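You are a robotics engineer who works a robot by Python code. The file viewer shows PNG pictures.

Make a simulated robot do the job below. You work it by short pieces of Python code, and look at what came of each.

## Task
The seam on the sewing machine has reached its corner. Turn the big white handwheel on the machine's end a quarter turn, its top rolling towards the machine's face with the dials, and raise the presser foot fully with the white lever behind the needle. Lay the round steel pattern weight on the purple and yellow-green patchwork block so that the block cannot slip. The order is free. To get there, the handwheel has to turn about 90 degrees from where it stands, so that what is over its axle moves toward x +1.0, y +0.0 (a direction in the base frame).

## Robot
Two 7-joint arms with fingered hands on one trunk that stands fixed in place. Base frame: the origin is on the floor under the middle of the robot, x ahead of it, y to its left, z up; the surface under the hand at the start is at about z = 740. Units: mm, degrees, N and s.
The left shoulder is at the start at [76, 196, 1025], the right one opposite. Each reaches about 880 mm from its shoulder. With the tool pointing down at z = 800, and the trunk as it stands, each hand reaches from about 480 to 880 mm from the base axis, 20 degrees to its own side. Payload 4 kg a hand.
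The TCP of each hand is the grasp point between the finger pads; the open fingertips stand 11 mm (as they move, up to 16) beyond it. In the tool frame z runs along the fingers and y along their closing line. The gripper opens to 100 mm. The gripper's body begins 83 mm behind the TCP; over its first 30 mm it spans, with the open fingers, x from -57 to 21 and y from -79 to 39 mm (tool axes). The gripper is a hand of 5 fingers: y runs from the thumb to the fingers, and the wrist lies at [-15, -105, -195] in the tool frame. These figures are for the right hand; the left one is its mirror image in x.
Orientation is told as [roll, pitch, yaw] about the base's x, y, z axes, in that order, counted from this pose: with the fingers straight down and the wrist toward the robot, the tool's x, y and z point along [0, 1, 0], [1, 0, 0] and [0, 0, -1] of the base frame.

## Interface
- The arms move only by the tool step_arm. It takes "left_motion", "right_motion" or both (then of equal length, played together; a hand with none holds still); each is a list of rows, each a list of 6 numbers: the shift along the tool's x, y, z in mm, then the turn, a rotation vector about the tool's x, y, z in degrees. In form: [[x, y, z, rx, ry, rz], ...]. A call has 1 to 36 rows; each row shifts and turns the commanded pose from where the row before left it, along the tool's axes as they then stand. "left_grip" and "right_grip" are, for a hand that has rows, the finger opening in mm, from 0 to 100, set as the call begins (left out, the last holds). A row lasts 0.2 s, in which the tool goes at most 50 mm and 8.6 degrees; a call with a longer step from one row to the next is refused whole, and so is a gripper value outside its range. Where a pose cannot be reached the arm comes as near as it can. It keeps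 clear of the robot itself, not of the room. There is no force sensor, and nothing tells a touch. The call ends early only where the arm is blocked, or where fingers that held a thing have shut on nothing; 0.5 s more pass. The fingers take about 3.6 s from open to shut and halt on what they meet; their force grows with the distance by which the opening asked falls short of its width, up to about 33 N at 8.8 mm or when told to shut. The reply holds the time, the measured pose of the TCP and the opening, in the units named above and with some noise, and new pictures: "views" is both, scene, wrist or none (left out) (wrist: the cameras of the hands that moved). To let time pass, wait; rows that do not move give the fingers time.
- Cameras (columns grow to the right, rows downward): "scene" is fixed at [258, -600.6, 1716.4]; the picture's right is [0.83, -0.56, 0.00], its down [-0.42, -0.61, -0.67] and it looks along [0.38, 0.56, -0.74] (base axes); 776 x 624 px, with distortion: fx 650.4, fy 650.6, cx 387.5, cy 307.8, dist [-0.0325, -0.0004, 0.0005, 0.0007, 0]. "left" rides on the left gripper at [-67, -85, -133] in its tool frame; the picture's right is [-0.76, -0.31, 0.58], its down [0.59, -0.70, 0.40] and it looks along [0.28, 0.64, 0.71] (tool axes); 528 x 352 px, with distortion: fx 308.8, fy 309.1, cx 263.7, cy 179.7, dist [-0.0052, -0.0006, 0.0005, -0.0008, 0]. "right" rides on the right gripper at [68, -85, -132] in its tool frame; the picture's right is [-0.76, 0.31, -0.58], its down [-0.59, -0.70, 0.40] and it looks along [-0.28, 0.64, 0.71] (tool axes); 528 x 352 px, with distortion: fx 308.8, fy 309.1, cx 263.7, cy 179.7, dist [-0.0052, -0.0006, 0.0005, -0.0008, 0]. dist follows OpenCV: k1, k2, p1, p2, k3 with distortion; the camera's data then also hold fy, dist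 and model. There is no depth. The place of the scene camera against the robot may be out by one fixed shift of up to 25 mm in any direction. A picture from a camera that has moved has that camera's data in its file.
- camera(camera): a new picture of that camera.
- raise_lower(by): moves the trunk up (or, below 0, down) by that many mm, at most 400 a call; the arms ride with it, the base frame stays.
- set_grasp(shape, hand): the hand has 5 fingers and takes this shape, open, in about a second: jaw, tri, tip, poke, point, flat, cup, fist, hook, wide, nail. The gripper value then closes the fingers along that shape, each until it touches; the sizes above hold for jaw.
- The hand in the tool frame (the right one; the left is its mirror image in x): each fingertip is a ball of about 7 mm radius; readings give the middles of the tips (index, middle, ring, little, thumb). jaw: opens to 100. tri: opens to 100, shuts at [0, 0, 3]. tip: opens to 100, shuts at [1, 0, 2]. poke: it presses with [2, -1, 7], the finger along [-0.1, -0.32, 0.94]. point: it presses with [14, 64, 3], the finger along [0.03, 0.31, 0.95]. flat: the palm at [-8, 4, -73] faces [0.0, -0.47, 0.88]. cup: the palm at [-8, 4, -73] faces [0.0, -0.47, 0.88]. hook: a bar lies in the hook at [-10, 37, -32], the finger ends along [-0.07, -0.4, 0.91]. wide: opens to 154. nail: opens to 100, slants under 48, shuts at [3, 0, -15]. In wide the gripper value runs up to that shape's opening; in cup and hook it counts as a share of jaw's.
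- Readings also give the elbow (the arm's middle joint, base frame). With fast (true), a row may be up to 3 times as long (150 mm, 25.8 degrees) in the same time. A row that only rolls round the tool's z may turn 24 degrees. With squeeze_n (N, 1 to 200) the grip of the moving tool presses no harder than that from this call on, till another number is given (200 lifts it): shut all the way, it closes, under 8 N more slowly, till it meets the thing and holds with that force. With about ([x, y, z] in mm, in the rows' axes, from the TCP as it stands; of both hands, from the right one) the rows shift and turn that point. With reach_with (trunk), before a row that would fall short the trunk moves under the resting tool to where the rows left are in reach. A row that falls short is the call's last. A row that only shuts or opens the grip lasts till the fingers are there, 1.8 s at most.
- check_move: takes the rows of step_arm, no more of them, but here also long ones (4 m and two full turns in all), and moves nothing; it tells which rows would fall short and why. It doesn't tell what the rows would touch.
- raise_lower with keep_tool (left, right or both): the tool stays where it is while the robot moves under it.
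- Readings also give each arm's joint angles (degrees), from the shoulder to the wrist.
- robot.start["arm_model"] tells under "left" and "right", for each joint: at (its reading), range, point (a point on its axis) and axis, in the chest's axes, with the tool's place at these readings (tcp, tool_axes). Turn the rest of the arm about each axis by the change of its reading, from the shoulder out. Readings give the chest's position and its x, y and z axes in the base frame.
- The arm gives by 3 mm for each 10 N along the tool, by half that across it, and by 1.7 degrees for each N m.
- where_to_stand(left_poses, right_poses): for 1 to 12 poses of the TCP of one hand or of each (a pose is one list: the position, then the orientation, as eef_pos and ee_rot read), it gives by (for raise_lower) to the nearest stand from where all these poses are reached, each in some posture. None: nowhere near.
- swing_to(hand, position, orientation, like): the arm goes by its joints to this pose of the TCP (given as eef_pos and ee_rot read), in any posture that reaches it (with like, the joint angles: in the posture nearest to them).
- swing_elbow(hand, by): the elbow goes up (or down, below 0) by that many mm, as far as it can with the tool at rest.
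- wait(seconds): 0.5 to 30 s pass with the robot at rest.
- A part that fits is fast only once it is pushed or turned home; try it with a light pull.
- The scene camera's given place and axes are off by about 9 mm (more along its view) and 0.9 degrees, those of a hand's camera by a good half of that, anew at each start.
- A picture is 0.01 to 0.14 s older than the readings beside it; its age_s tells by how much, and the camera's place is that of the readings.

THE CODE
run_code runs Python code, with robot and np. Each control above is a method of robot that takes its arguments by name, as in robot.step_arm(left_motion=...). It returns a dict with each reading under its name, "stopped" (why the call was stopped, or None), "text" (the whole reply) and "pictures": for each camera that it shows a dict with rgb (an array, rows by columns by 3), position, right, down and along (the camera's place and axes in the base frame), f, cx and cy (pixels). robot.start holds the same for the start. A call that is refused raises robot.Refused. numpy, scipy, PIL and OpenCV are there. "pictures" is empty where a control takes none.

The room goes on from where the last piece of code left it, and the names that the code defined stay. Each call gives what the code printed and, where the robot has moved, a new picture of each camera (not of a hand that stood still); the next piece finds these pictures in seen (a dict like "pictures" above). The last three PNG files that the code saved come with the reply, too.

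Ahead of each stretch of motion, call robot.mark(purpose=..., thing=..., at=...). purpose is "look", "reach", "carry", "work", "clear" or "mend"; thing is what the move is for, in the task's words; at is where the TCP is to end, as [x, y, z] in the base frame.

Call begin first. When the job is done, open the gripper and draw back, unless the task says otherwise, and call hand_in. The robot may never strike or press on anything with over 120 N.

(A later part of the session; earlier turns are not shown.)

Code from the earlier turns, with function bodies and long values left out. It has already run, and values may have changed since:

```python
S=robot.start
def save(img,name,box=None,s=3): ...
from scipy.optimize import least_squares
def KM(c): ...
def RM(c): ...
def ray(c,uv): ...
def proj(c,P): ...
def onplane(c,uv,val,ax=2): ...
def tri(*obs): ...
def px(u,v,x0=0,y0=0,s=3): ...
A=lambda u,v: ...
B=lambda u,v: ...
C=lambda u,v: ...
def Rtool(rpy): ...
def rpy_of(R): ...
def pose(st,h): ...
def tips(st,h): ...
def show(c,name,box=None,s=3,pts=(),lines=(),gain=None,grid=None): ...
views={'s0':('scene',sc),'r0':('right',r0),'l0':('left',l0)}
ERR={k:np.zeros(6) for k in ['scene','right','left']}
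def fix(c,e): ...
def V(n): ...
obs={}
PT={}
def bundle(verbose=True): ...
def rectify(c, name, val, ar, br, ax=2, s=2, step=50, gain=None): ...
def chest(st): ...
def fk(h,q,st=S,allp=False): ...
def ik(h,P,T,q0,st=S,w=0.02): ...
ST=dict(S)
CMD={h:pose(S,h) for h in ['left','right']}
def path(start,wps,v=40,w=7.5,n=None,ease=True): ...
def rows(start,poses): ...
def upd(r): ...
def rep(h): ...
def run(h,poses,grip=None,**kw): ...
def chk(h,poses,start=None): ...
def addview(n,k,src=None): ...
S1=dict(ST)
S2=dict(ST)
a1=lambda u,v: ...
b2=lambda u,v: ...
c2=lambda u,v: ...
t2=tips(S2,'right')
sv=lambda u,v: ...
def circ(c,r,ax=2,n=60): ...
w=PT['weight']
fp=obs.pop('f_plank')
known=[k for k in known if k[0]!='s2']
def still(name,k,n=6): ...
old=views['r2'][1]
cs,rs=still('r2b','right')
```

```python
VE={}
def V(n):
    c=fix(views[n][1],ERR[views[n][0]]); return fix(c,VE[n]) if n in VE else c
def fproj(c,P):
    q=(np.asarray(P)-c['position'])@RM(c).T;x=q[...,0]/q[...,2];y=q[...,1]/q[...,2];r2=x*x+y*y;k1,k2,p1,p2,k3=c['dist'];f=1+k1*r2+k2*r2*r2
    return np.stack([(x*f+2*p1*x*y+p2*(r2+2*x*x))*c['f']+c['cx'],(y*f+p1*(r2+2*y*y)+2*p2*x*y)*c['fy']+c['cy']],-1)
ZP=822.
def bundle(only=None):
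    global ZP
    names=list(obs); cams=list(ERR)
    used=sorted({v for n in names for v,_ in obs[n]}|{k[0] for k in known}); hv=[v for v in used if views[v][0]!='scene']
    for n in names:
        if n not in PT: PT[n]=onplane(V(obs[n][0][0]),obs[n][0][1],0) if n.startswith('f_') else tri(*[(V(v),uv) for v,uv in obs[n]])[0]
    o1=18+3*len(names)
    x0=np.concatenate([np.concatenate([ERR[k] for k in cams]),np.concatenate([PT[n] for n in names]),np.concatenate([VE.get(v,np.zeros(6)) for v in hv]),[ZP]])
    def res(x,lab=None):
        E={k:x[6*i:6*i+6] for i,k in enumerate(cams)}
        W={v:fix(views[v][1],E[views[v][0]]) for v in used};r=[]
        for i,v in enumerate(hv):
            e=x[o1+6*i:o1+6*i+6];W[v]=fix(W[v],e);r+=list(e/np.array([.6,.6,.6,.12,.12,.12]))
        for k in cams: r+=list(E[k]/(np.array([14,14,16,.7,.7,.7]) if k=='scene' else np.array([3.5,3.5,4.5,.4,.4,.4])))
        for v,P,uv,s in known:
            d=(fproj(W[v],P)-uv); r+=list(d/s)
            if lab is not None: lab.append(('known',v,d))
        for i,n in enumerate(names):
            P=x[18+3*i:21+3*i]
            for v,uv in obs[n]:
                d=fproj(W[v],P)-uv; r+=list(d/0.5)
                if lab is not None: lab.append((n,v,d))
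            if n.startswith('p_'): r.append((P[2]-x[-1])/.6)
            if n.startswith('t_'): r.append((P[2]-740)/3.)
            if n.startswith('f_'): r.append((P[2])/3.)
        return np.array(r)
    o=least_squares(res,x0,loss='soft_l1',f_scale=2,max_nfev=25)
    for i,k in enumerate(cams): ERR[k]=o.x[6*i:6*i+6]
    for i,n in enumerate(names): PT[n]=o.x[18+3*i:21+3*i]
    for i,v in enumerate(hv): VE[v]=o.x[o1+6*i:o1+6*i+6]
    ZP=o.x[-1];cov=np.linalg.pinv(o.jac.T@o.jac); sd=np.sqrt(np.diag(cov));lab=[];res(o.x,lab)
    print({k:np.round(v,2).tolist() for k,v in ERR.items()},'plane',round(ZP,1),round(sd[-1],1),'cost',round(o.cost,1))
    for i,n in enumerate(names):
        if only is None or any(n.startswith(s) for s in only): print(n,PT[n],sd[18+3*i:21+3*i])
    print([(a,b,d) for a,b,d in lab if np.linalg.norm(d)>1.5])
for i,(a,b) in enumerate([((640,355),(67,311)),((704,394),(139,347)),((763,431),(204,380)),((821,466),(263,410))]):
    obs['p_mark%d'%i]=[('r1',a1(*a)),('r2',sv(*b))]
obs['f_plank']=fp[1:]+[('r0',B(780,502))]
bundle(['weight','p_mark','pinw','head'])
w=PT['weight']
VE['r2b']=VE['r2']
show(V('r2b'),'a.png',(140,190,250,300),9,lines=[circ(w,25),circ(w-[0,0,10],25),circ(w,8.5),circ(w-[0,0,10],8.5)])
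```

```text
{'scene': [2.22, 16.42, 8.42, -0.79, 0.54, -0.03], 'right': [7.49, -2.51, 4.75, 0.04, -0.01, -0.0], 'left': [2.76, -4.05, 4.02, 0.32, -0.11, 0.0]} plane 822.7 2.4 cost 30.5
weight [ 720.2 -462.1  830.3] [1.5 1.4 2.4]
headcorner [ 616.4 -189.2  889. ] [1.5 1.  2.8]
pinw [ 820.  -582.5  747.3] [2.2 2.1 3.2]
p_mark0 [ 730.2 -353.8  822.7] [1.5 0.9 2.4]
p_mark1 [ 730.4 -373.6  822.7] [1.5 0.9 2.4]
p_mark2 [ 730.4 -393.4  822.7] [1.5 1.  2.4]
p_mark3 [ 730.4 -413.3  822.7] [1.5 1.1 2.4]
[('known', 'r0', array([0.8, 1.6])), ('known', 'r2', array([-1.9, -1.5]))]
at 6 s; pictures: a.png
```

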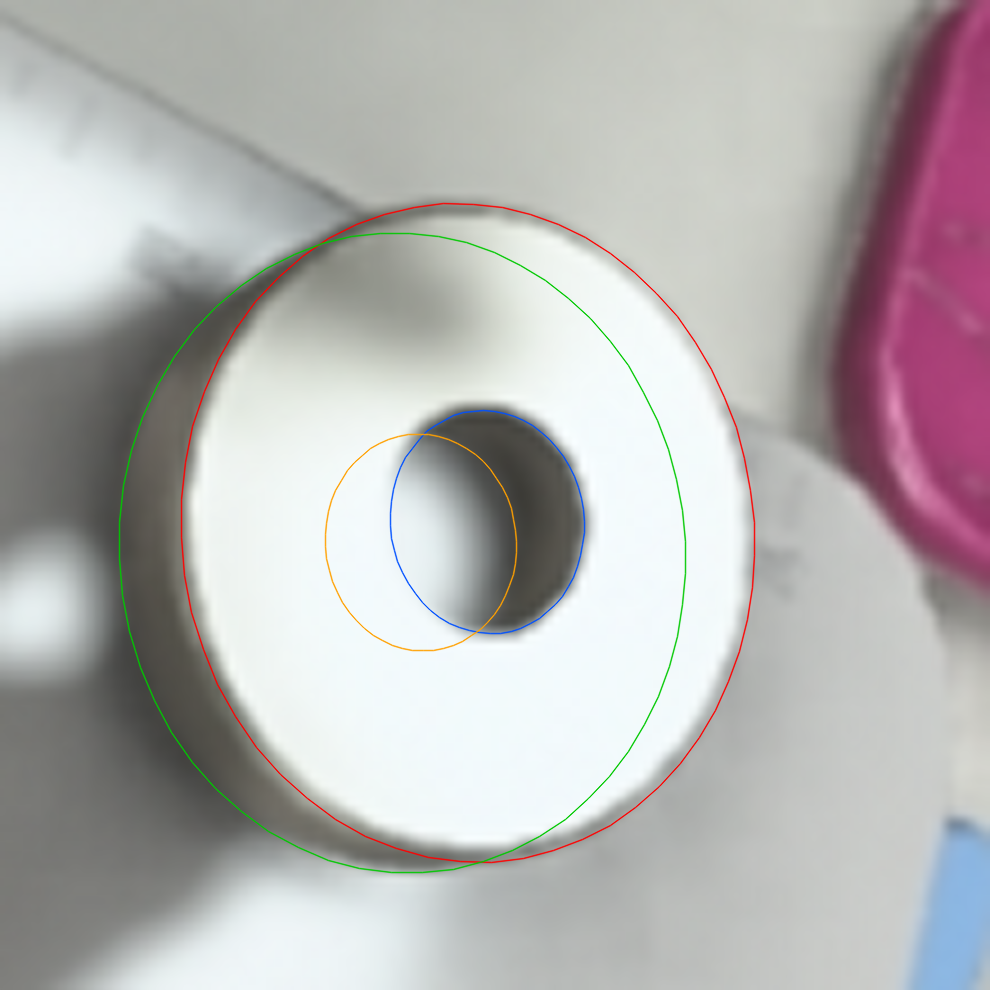

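```python
robot.mark(purpose='reach',thing='round steel pattern weight',at=[720.5,-461.5,831.5])
Rp=Rtool([-6,0,-10])
ps=path(CMD['right'],[(np.array([720,-461.5,855.]),Rp),(np.array([720.5,-461.5,831.5]),Rp)],v=16)
r=run('right',ps,grip=66,views='both');addview('r3','right',r['pictures']);S3=dict(ST)
print(ST['right_fingertips'],tips(ST,'right'))
show(V('r3'),'a.png',(170,120,370,352),5,pts=tips(ST,'right'),lines=[circ(w,25),circ(w-[0,0,10],25),circ(w,8.5)])
```

```text
t 7.6 stopped None right [717.1, -463.6, 831.2] [-6.0, 0.2, -10.1] cmd [ 720.5 -461.5  831.5] [ -6.   0. -10.] gap 67.7 q [91.0, 54.1, -71.5, 64.3, 62.5, -63.7, 19.8] elbow [298.2, -455.2, 995.8]
[[8.6, 39.7, 3.6], [-9.9, 40.2, 4.4], [-24.5, -17.6, -40.8], [-34.3, -16.1, -48.9], [0.2, -40.9, 3.6]] [[ 757.6 -462.5  826.6]
 [ 754.9 -480.8  827.7]
 [ 696.4 -480.3  874.4]
 [ 696.3 -489.4  883.5]
 [ 676.8 -456.6  827.7]]
at 8 s; pictures: scene, right, a.png
```

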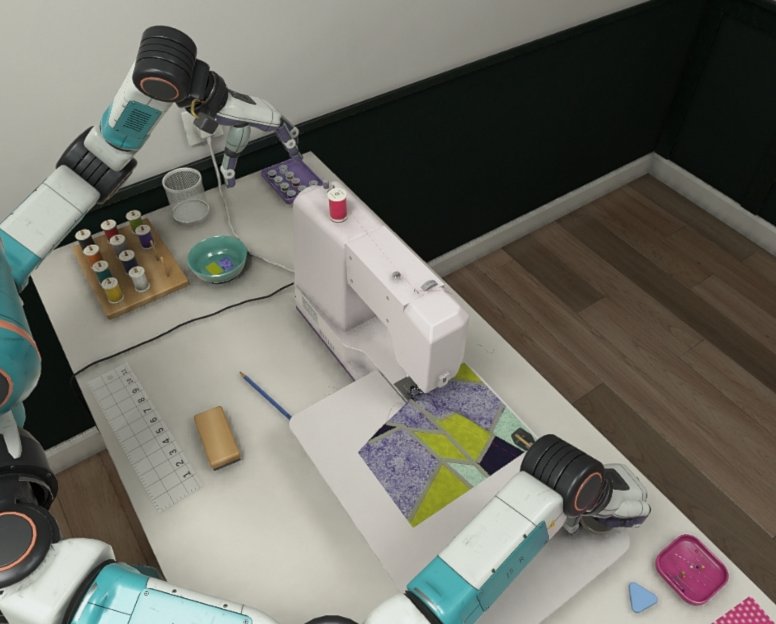

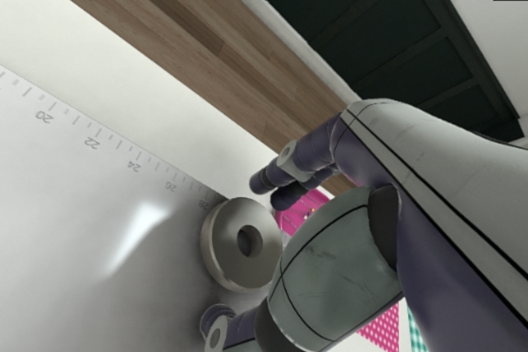

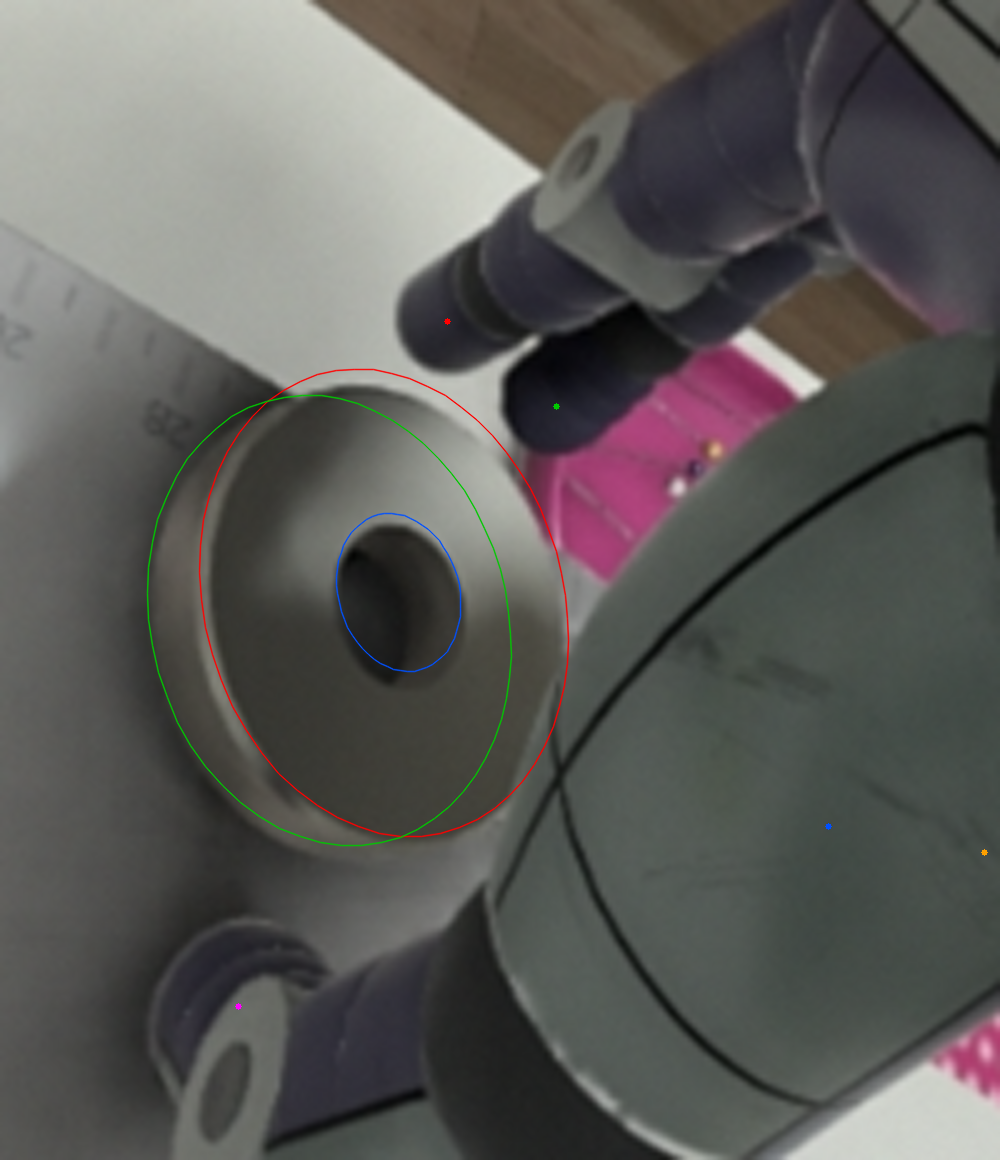

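```python
CMD['right']=pose(ST,'right')
r=run('right',[CMD['right']],grip=30,squeeze_n=15,views='wrist');addview('r4','right',r['pictures'])
print(ST['right_fingertips'],tips(ST,'right'))
show(V('r4'),'a.png',(170,120,370,352),5,pts=tips(ST,'right'),lines=[circ(w,25),circ(w-[0,0,10],25),circ(w,8.5)])
```

```text
t 9.1 stopped None right [718.2, -461.8, 831.7] [-5.9, 0.3, -10.0] cmd [ 717.1 -463.6  831.2] [ -6.    0.2 -10.1] gap 40.1 q [91.0, 54.0, -71.5, 64.3, 62.5, -63.8, 19.8] elbow [298.6, -455.2, 992.5]
[[9.0, 24.8, 3.6], [-8.8, 23.3, 3.6], [-22.8, -17.5, -45.8], [-31.5, -17.1, -55.0], [-0.2, -31.7, 3.5]] [[ 744.1 -457.7  827.1]
 [ 739.5 -474.8  828.9]
 [ 698.1 -476.5  879.7]
 [ 697.2 -484.2  889.7]
 [ 686.9 -456.8  828.4]]
at 9 s; pictures: scene, right, a.png
```

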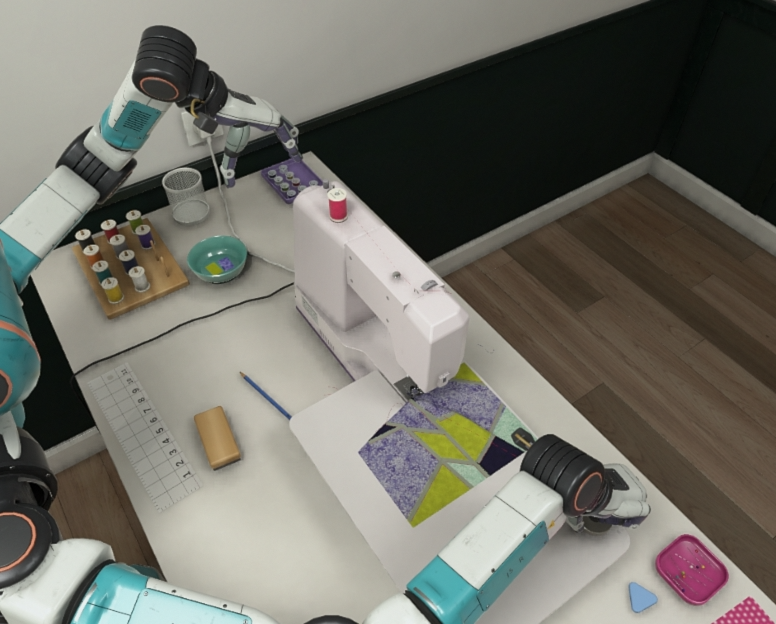

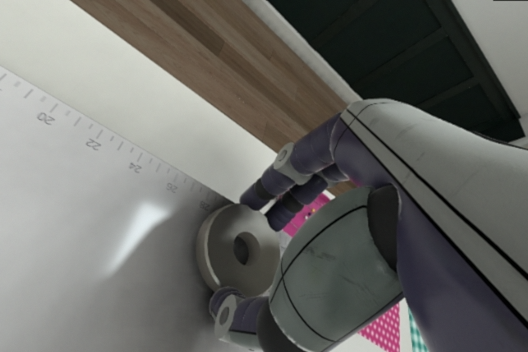

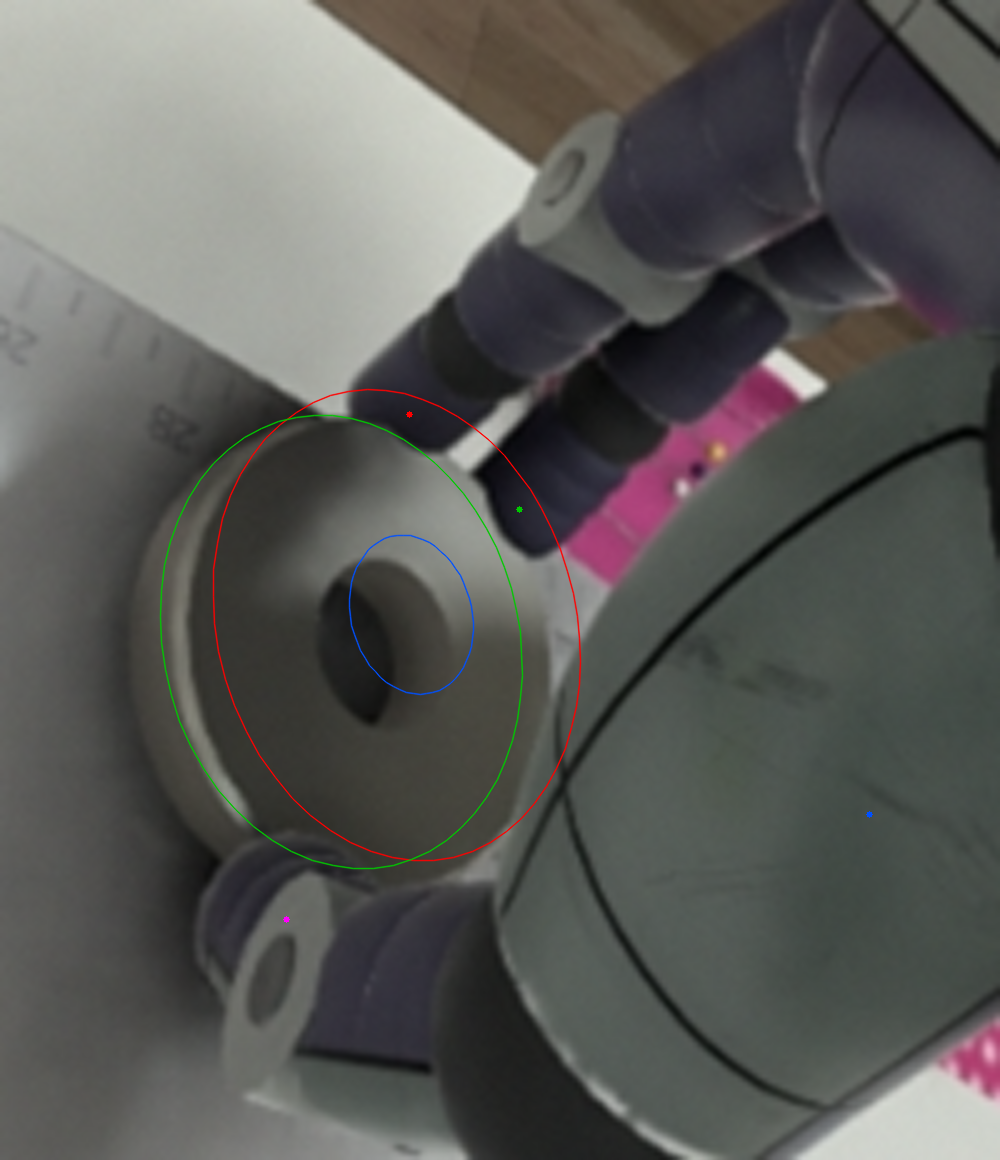

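```python
robot.mark(purpose='carry',thing='round steel pattern weight',at=[600,-262,833])
CMD['right']=(np.array([717.8,-462.6,831.5]),Rtool([-6,.2,-10]))
ps=path(CMD['right'],[(np.array([715,-461,846.]),Rtool([-6,0,-10])),(np.array([690,-425,862.]),Rtool([-6,0,-5]))],v=18)
r=run('right',ps,views='wrist');addview('r5','right',r['pictures'])
print(ST['right_fingertips'])
show(V('r5'),'a.png',(170,120,370,352),4,pts=tips(ST,'right'))
for yaw in [10,20,30,40]:
    R=Rtool([-6,0,yaw]);p=np.array([600,-265,833.])
    def handcam(h,p,R):
        s=1 if h=='right' else -1
        c=dict(views['r0' if s==1 else 'l0'][1]);p0,Ra=pose(S,h)
        c['position']=p+R@np.array([67.5*s,-85.5,-132.3])
        for f in ['right','down','along']: c[f]=R@Ra.T@c[f]
        return fix(c,ERR[h])
    c=handcam('right',p,R);print(yaw,c['position'],proj(c,[[625,-135,875],[640,-150,825]]),ik('right',p,R,ST['right_joint angles'],ST))
```

```text
t 10.6 stopped None right [689.0, -423.6, 861.9] [-6.2, 0.2, -5.3] cmd [ 690. -425.  862.] [-6.  0. -5.] gap 40.3 q [91.8, 58.5, -69.9, 77.6, 63.0, -69.0, 22.6] elbow [280.0, -473.2, 1001.9]
[[9.0, 24.8, 3.6], [-8.8, 23.3, 3.6], [-22.7, -19.4, -55.1], [-32.2, -16.9, -63.2], [-0.2, -31.7, 3.5]]
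10 [ 509.7 -204.1  960. ] [[135.8 -49.4]
 [141.1  49.9]] (array([ 86.8,  62.3, -71.6, 110.6,  59. , -71.4,  37.7]), np.float64(0.004116506032852728), np.float64(0.0012149927730904367))
20 [ 500.5 -220.7  960. ] [[181.2 -40. ]
 [174.2  52.6]] (array([ 86.6,  63.7, -71.4, 108.9,  65.4, -65.9,  25. ]), np.float64(0.0032359361070647004), np.float64(0.0007573081398247561))
30 [ 494.3 -238.7  960. ] [[220.2 -25.6]
 [204.   59.9]] (array([ 86.1,  64.5, -70.6, 106.4,  73. , -62.2,  10.9]), np.float64(0.002583960027630201), np.float64(0.0007728013215121202))
40 [ 491.3 -257.4  960. ] [[253.8  -7.9]
 [230.6  70.7]] (array([ 84.9,  64.4, -68.7, 103.2,  81.3, -60.9,  -4.1]), np.float64(0.0028230903940601), np.float64(0.0014848027587674836))
at 11 s; pictures: scene, right, a.png
```

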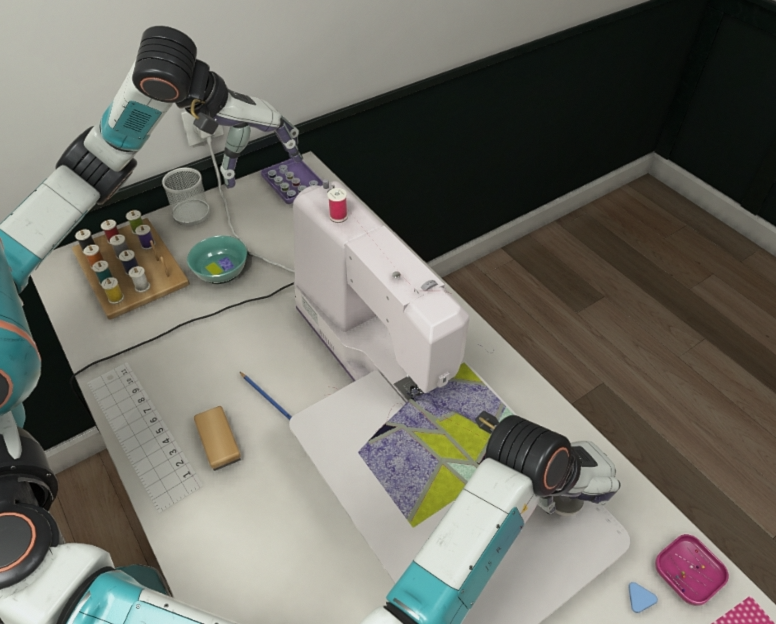

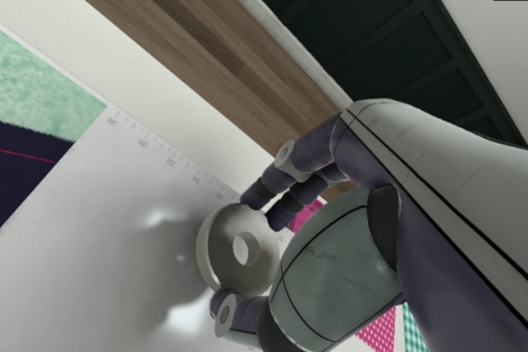

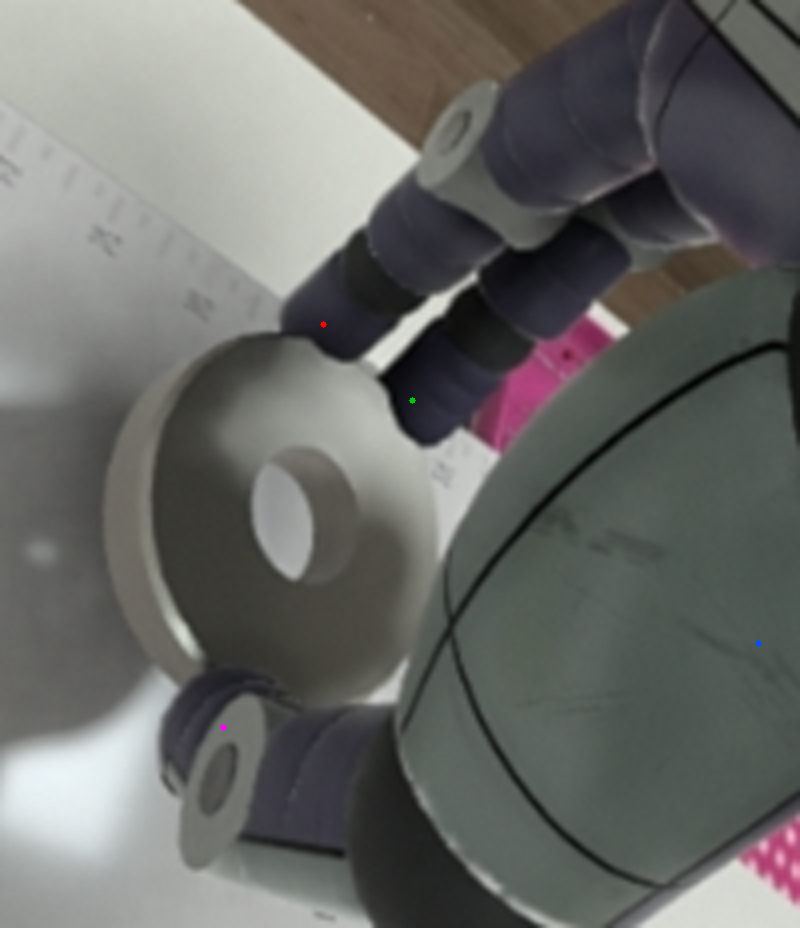

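```python
robot.mark(purpose='carry',thing='round steel pattern weight',at=[612,-264,832.5])
CMD['right']=pose(ST,'right')
Rq=Rtool([-6,0,12])
ps=path(CMD['right'],[(np.array([620,-282,858.]),Rq),(np.array([612,-264,845.]),Rq)],v=32)
ps+=path(ps[-1],[(np.array([612,-264,832.5]),Rq)],v=6)
r=run('right',ps,views='both');addview('r6','right',r['pictures'])
print(ST['right_fingertips'])
show(V('r6'),'a.png',s=2.5,pts=list(PT.values()))
```

```text
t 13.5 stopped None right [613.9, -263.5, 832.1] [-6.0, -0.1, 12.2] cmd [ 612.  -264.   832.5] [-6.  0. 12.] gap 38.5 q [86.8, 60.5, -71.3, 107.0, 60.2, -69.9, 33.6] elbow [268.7, -483.7, 987.1]
[[9.0, 24.8, 3.6], [-8.8, 23.3, 3.6], [-23.7, -18.8, -55.2], [-32.2, -16.9, -63.2], [-0.4, -32.3, 3.7]]
at 14 s; pictures: scene, right, a.png
```

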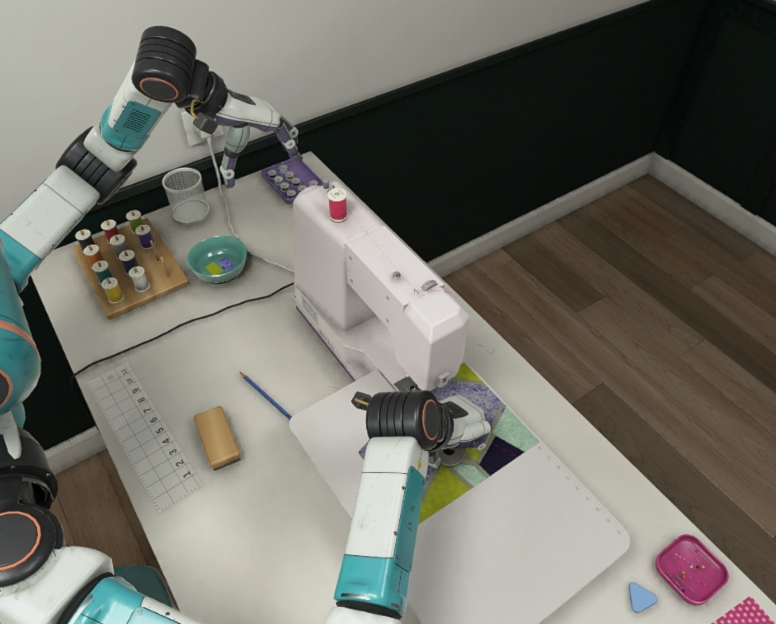

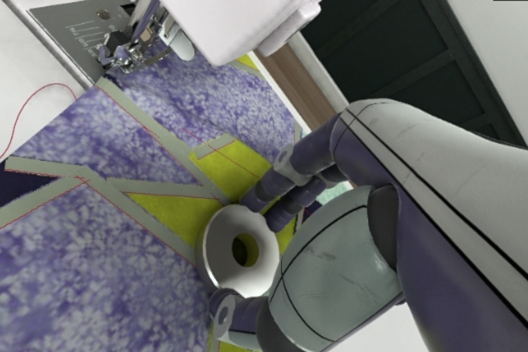

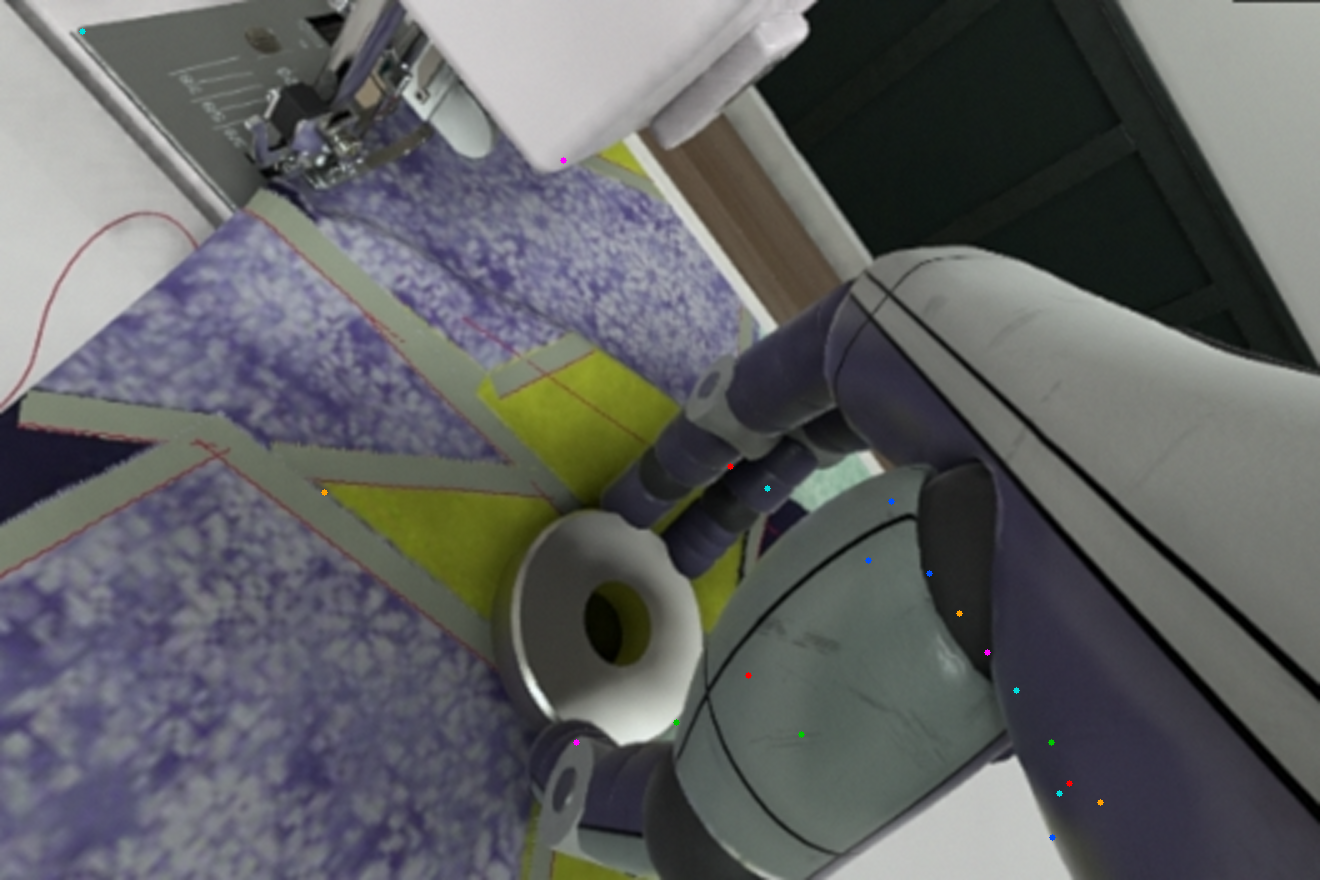

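```python
still('r6','right')
show(V('r6'),'a.png',(20,0,240,110),6)
robot.mark(purpose='clear',thing='round steel pattern weight',at=[600,-266,868])
CMD['right']=(np.array([613,-263.8,832.3]),Rq)
r=run('right',[CMD['right']],grip=64,views='wrist');addview('r7','right',r['pictures'])
print(ST['right_fingertips'])
```

```text
t 15.0 stopped None right [612.9, -265.1, 831.7] [-6.0, 0.0, 12.1] cmd [ 613.  -263.8  832.3] [-6.  0. 12.] gap 62.2 q [86.7, 60.7, -71.2, 107.2, 60.3, -69.9, 33.7] elbow [268.2, -480.9, 985.1]
[[7.9, 35.4, 5.4], [-9.2, 32.3, 3.4], [-23.4, -17.3, -42.7], [-33.6, -17.3, -53.0], [-0.3, -29.0, 2.0]]
at 15 s; pictures: scene, right, a.png
```

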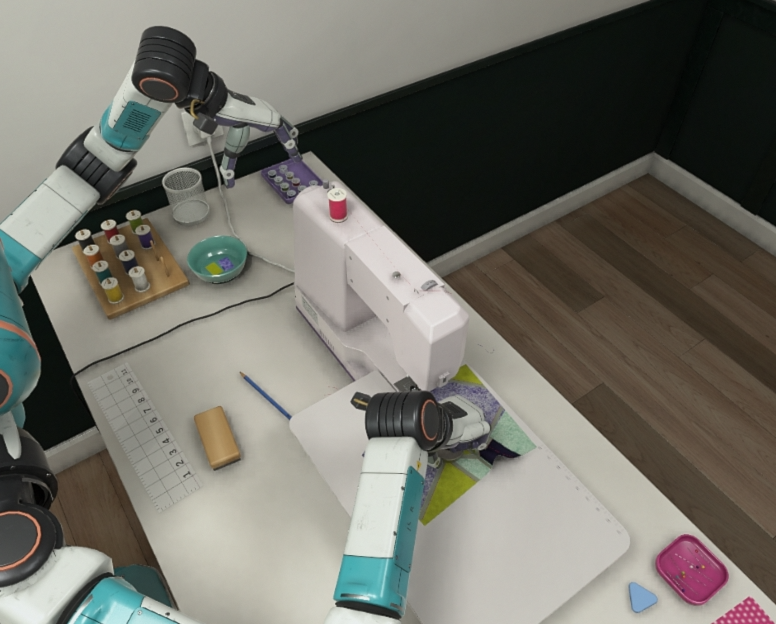

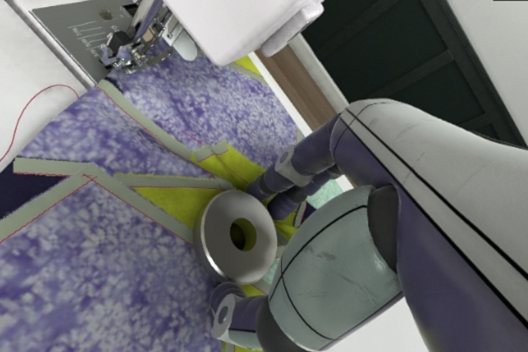

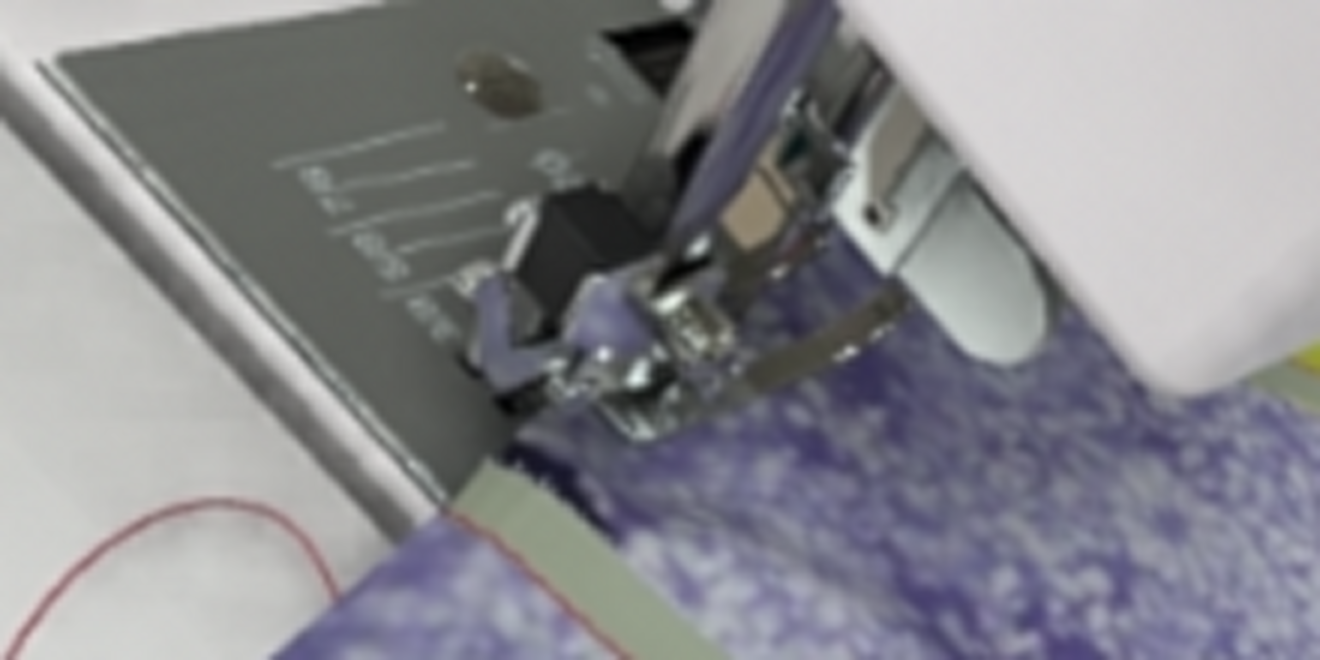

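```python
robot.mark(purpose='clear',thing='round steel pattern weight',at=[610,-266,868])
ps=path(CMD['right'],[(np.array([613,-264,845.]),Rq),(np.array([610,-266,868.]),Rq)],v=10)
r=run('right',ps,views='both');addview('r8','right',r['pictures']);addview('s8','scene',r['pictures'])
print(ST['right_fingertips'])
show(V('r8'),'a.png',s=2.5)
show(V('s8'),'b.png',(340,330,570,550),5)
```

```text
t 17.4 stopped None right [610.1, -267.8, 867.0] [-6.0, -0.1, 12.1] cmd [ 610. -266.  868.] [-6.  0. 12.] gap 62.7 q [89.5, 61.1, -69.0, 107.5, 63.4, -73.6, 32.1] elbow [267.8, -483.3, 995.9]
[[10.2, 39.6, 3.9], [-8.6, 38.9, 2.4], [-24.0, -16.3, -39.9], [-33.1, -16.2, -49.4], [0.0, -39.4, 2.3]]
at 17 s; pictures: scene, right, a.png, b.png
```

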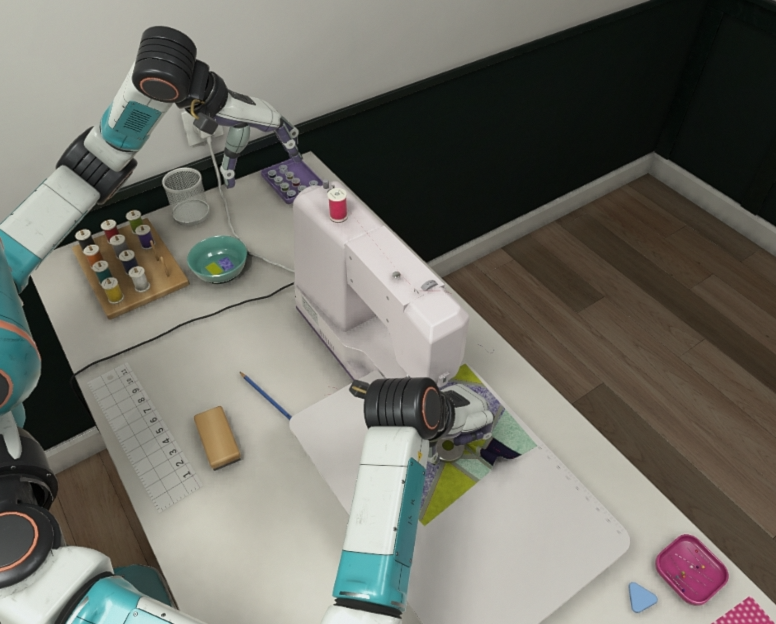

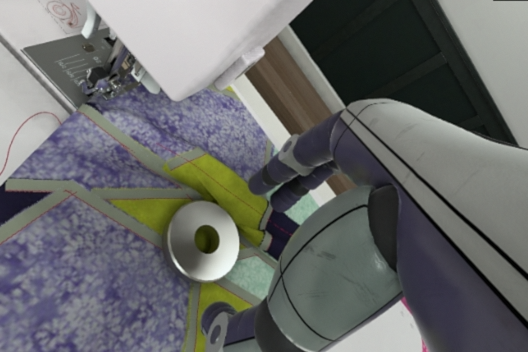

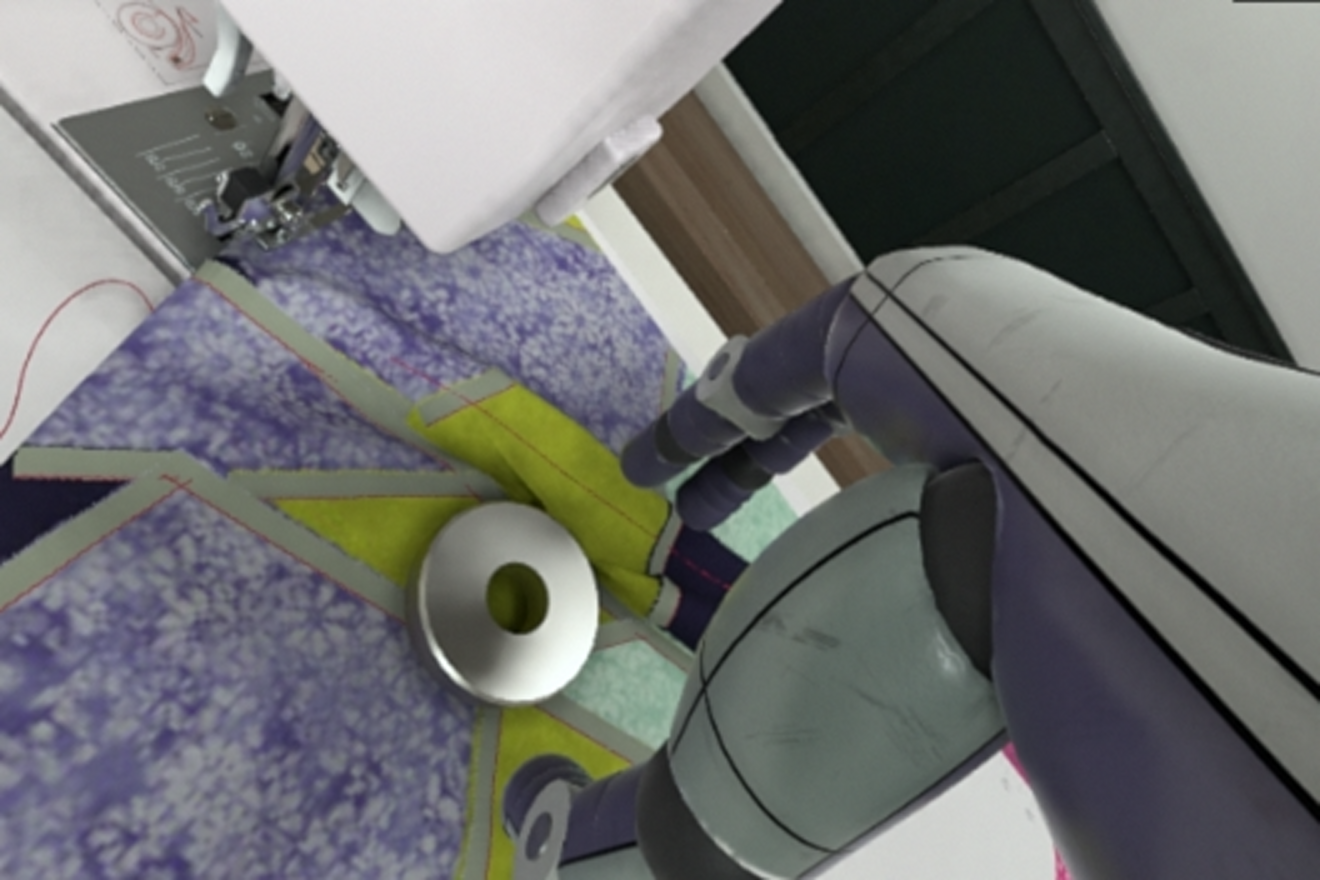

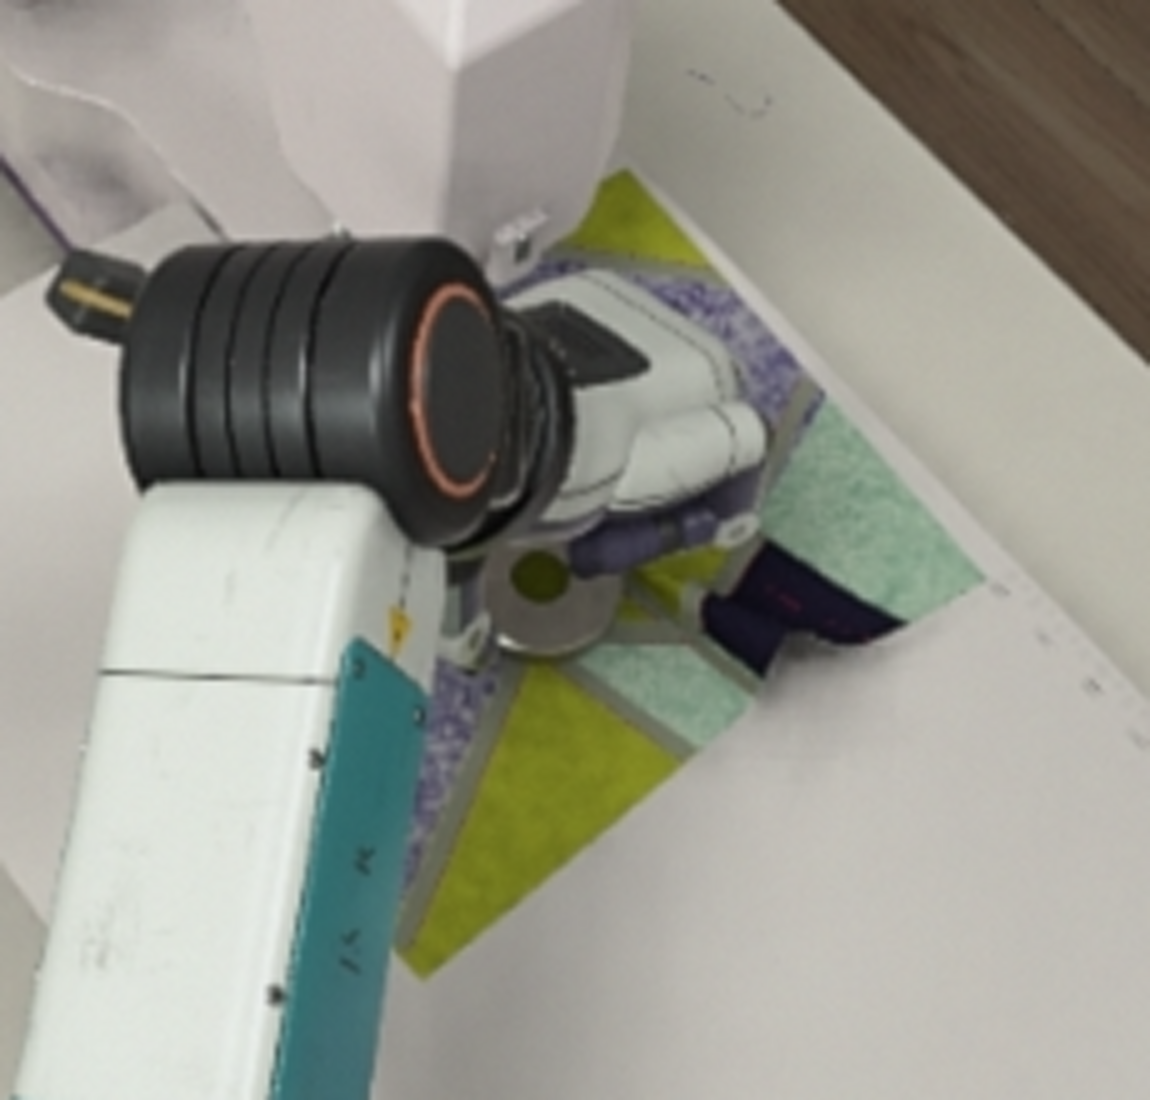

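```python
still('r8','right');still('s8','scene')
d8=lambda u,v:px(u,v,340,330,5)
for n,uv in [('p_bottom',(424,981)),('p_right',(987,579)),('p_dark3',(762,680)),('p_dark4',(907,624))]:
    p=onplane(V('s8'),d8(*uv),ZP);print(n,p,p-PT[n])
rectify(V('r8'),'a.png',ZP,(490,750),(-340,-90),s=4,step=20)
rectify(V('r6'),'b.png',ZP,(490,750),(-340,-90),s=4,step=20)
show(V('r8'),'c.png',(10,0,200,130),6)
print('lever tip',tri((V('r8'),px(216,92,0,0,2.5)),(V('r0'),px(415,330,60,140,10)),(V('s0'),px(274,262,380,350,10))))
```

```text
p_bottom [ 513.2 -334.7  822.7] [14.4 -7.5 -0.1]
p_right [ 730.  -330.   822.7] [-8.1 -3.8  0.2]
p_dark3 [ 651.3 -317.2  822.7] [13.5  9.3 -0.1]
p_dark4 [ 699.5 -327.7  822.7] [-6.8 -1.4  0.1]
lever tip (array([ 627.1, -132.1,  854.1]), [1.2, 0.8, 1.1])
at 17 s; pictures: a.png, b.png, c.png
```

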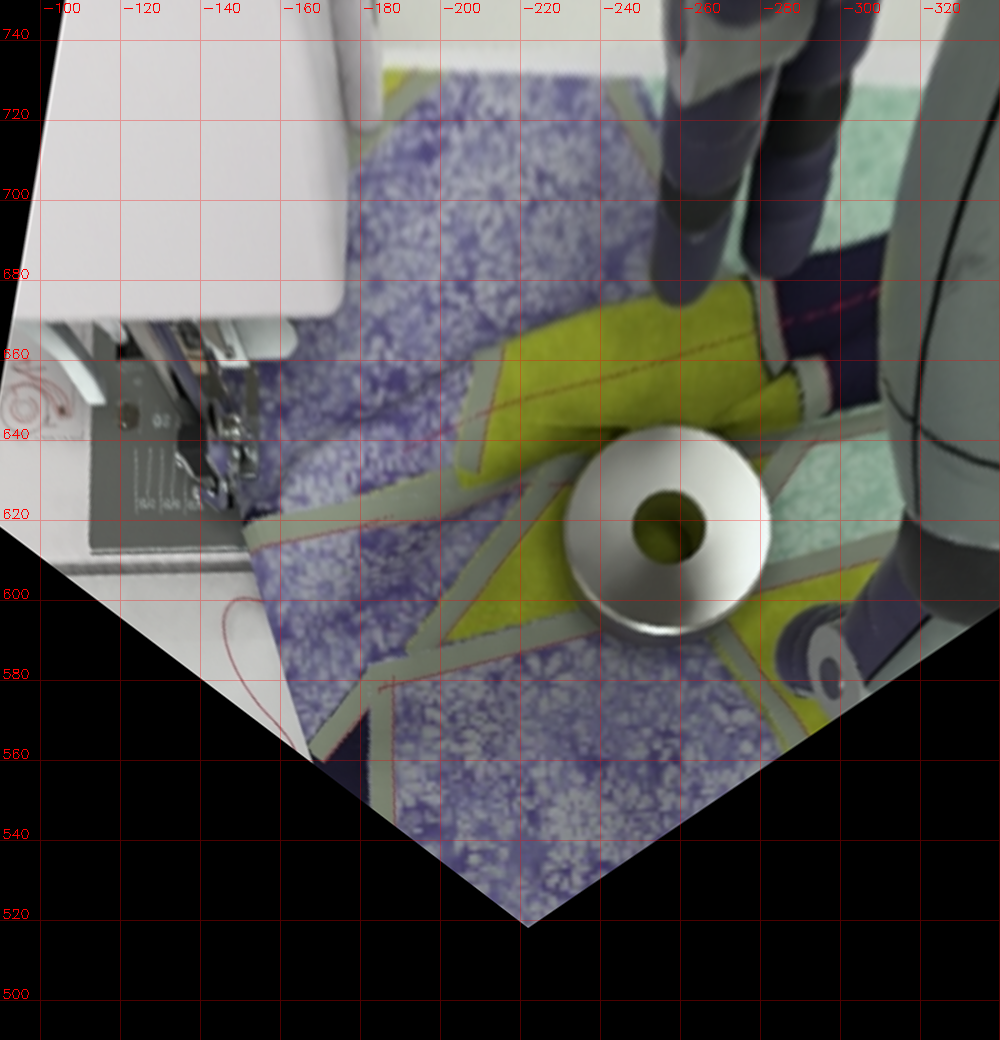

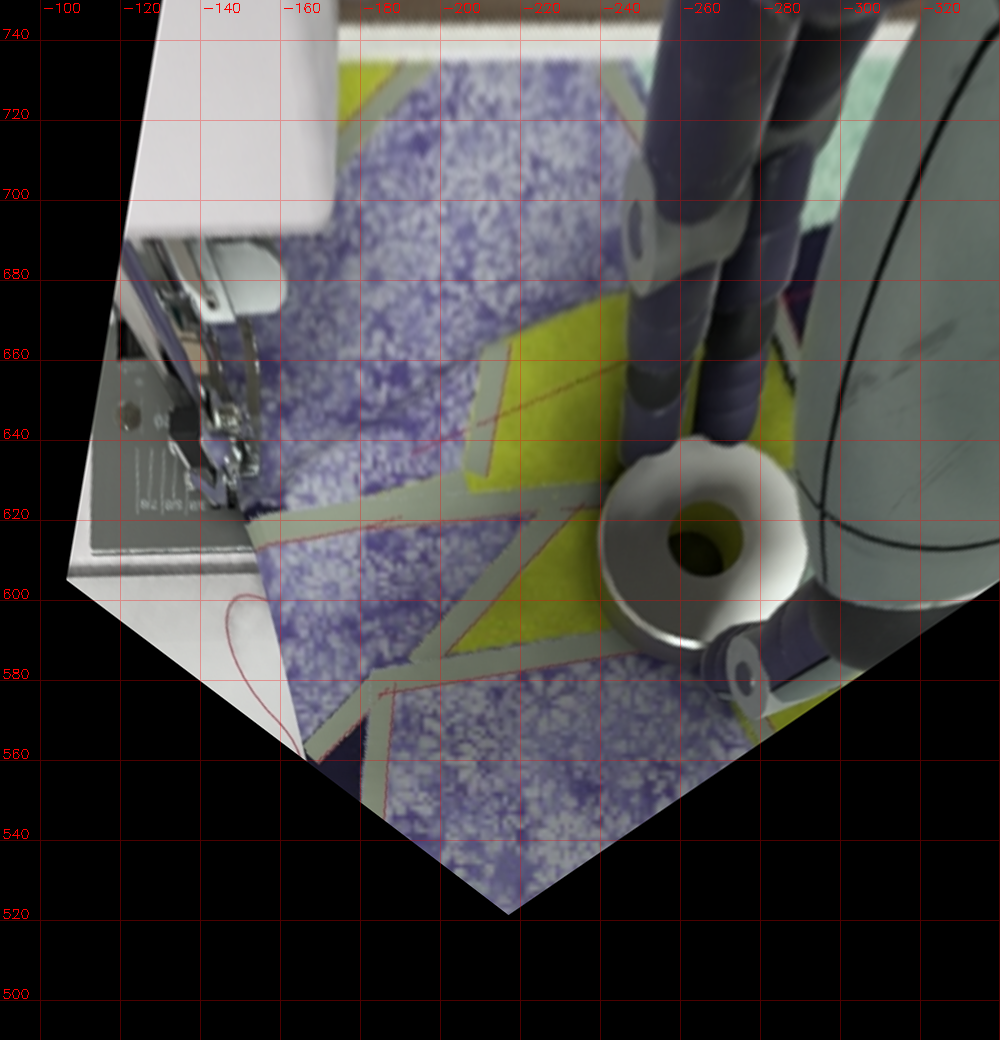

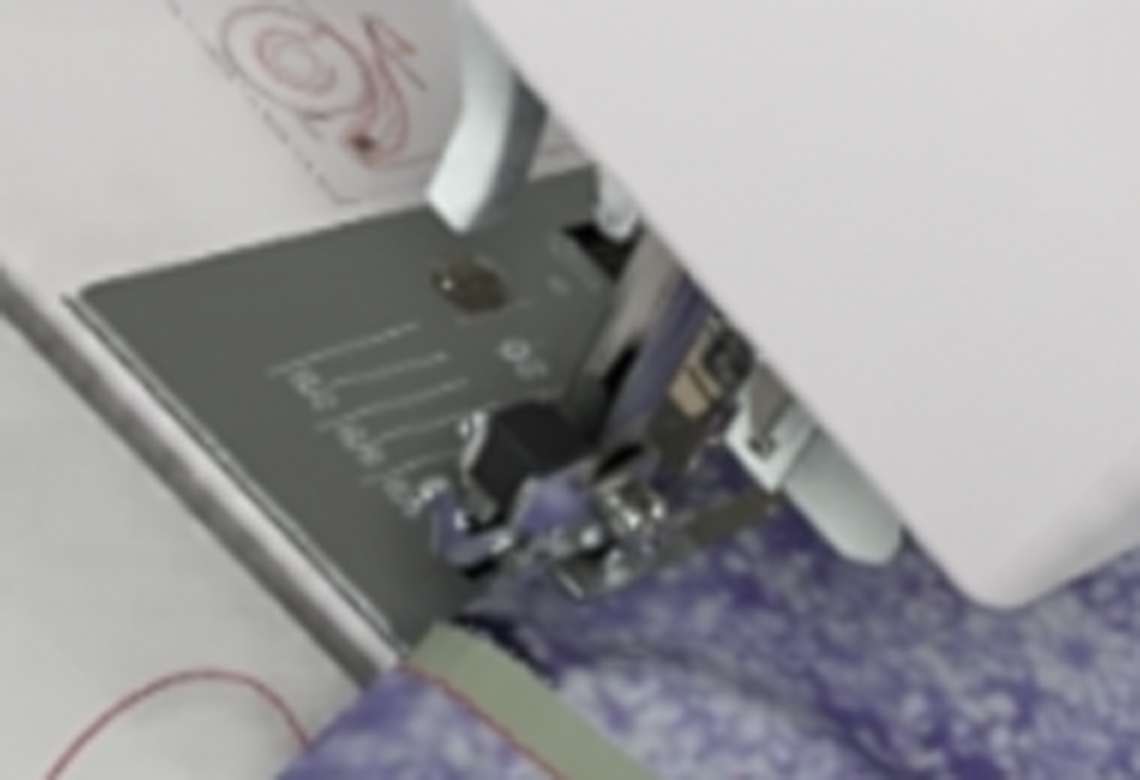

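```python
rectify(V('r8'),'a.png',-134,(815,905),(600,690),ax=1,s=10,step=10)
rectify(V('r8'),'b.png',627,(815,905),(-185,-95),ax=0,s=10,step=10)
rectify(V('s2'),'c.png',617,(800,1060),(-220,60),ax=0,s=4,step=20,gain=(120,240))
```

```text
at 17 s; pictures: a.png, b.png, c.png
```

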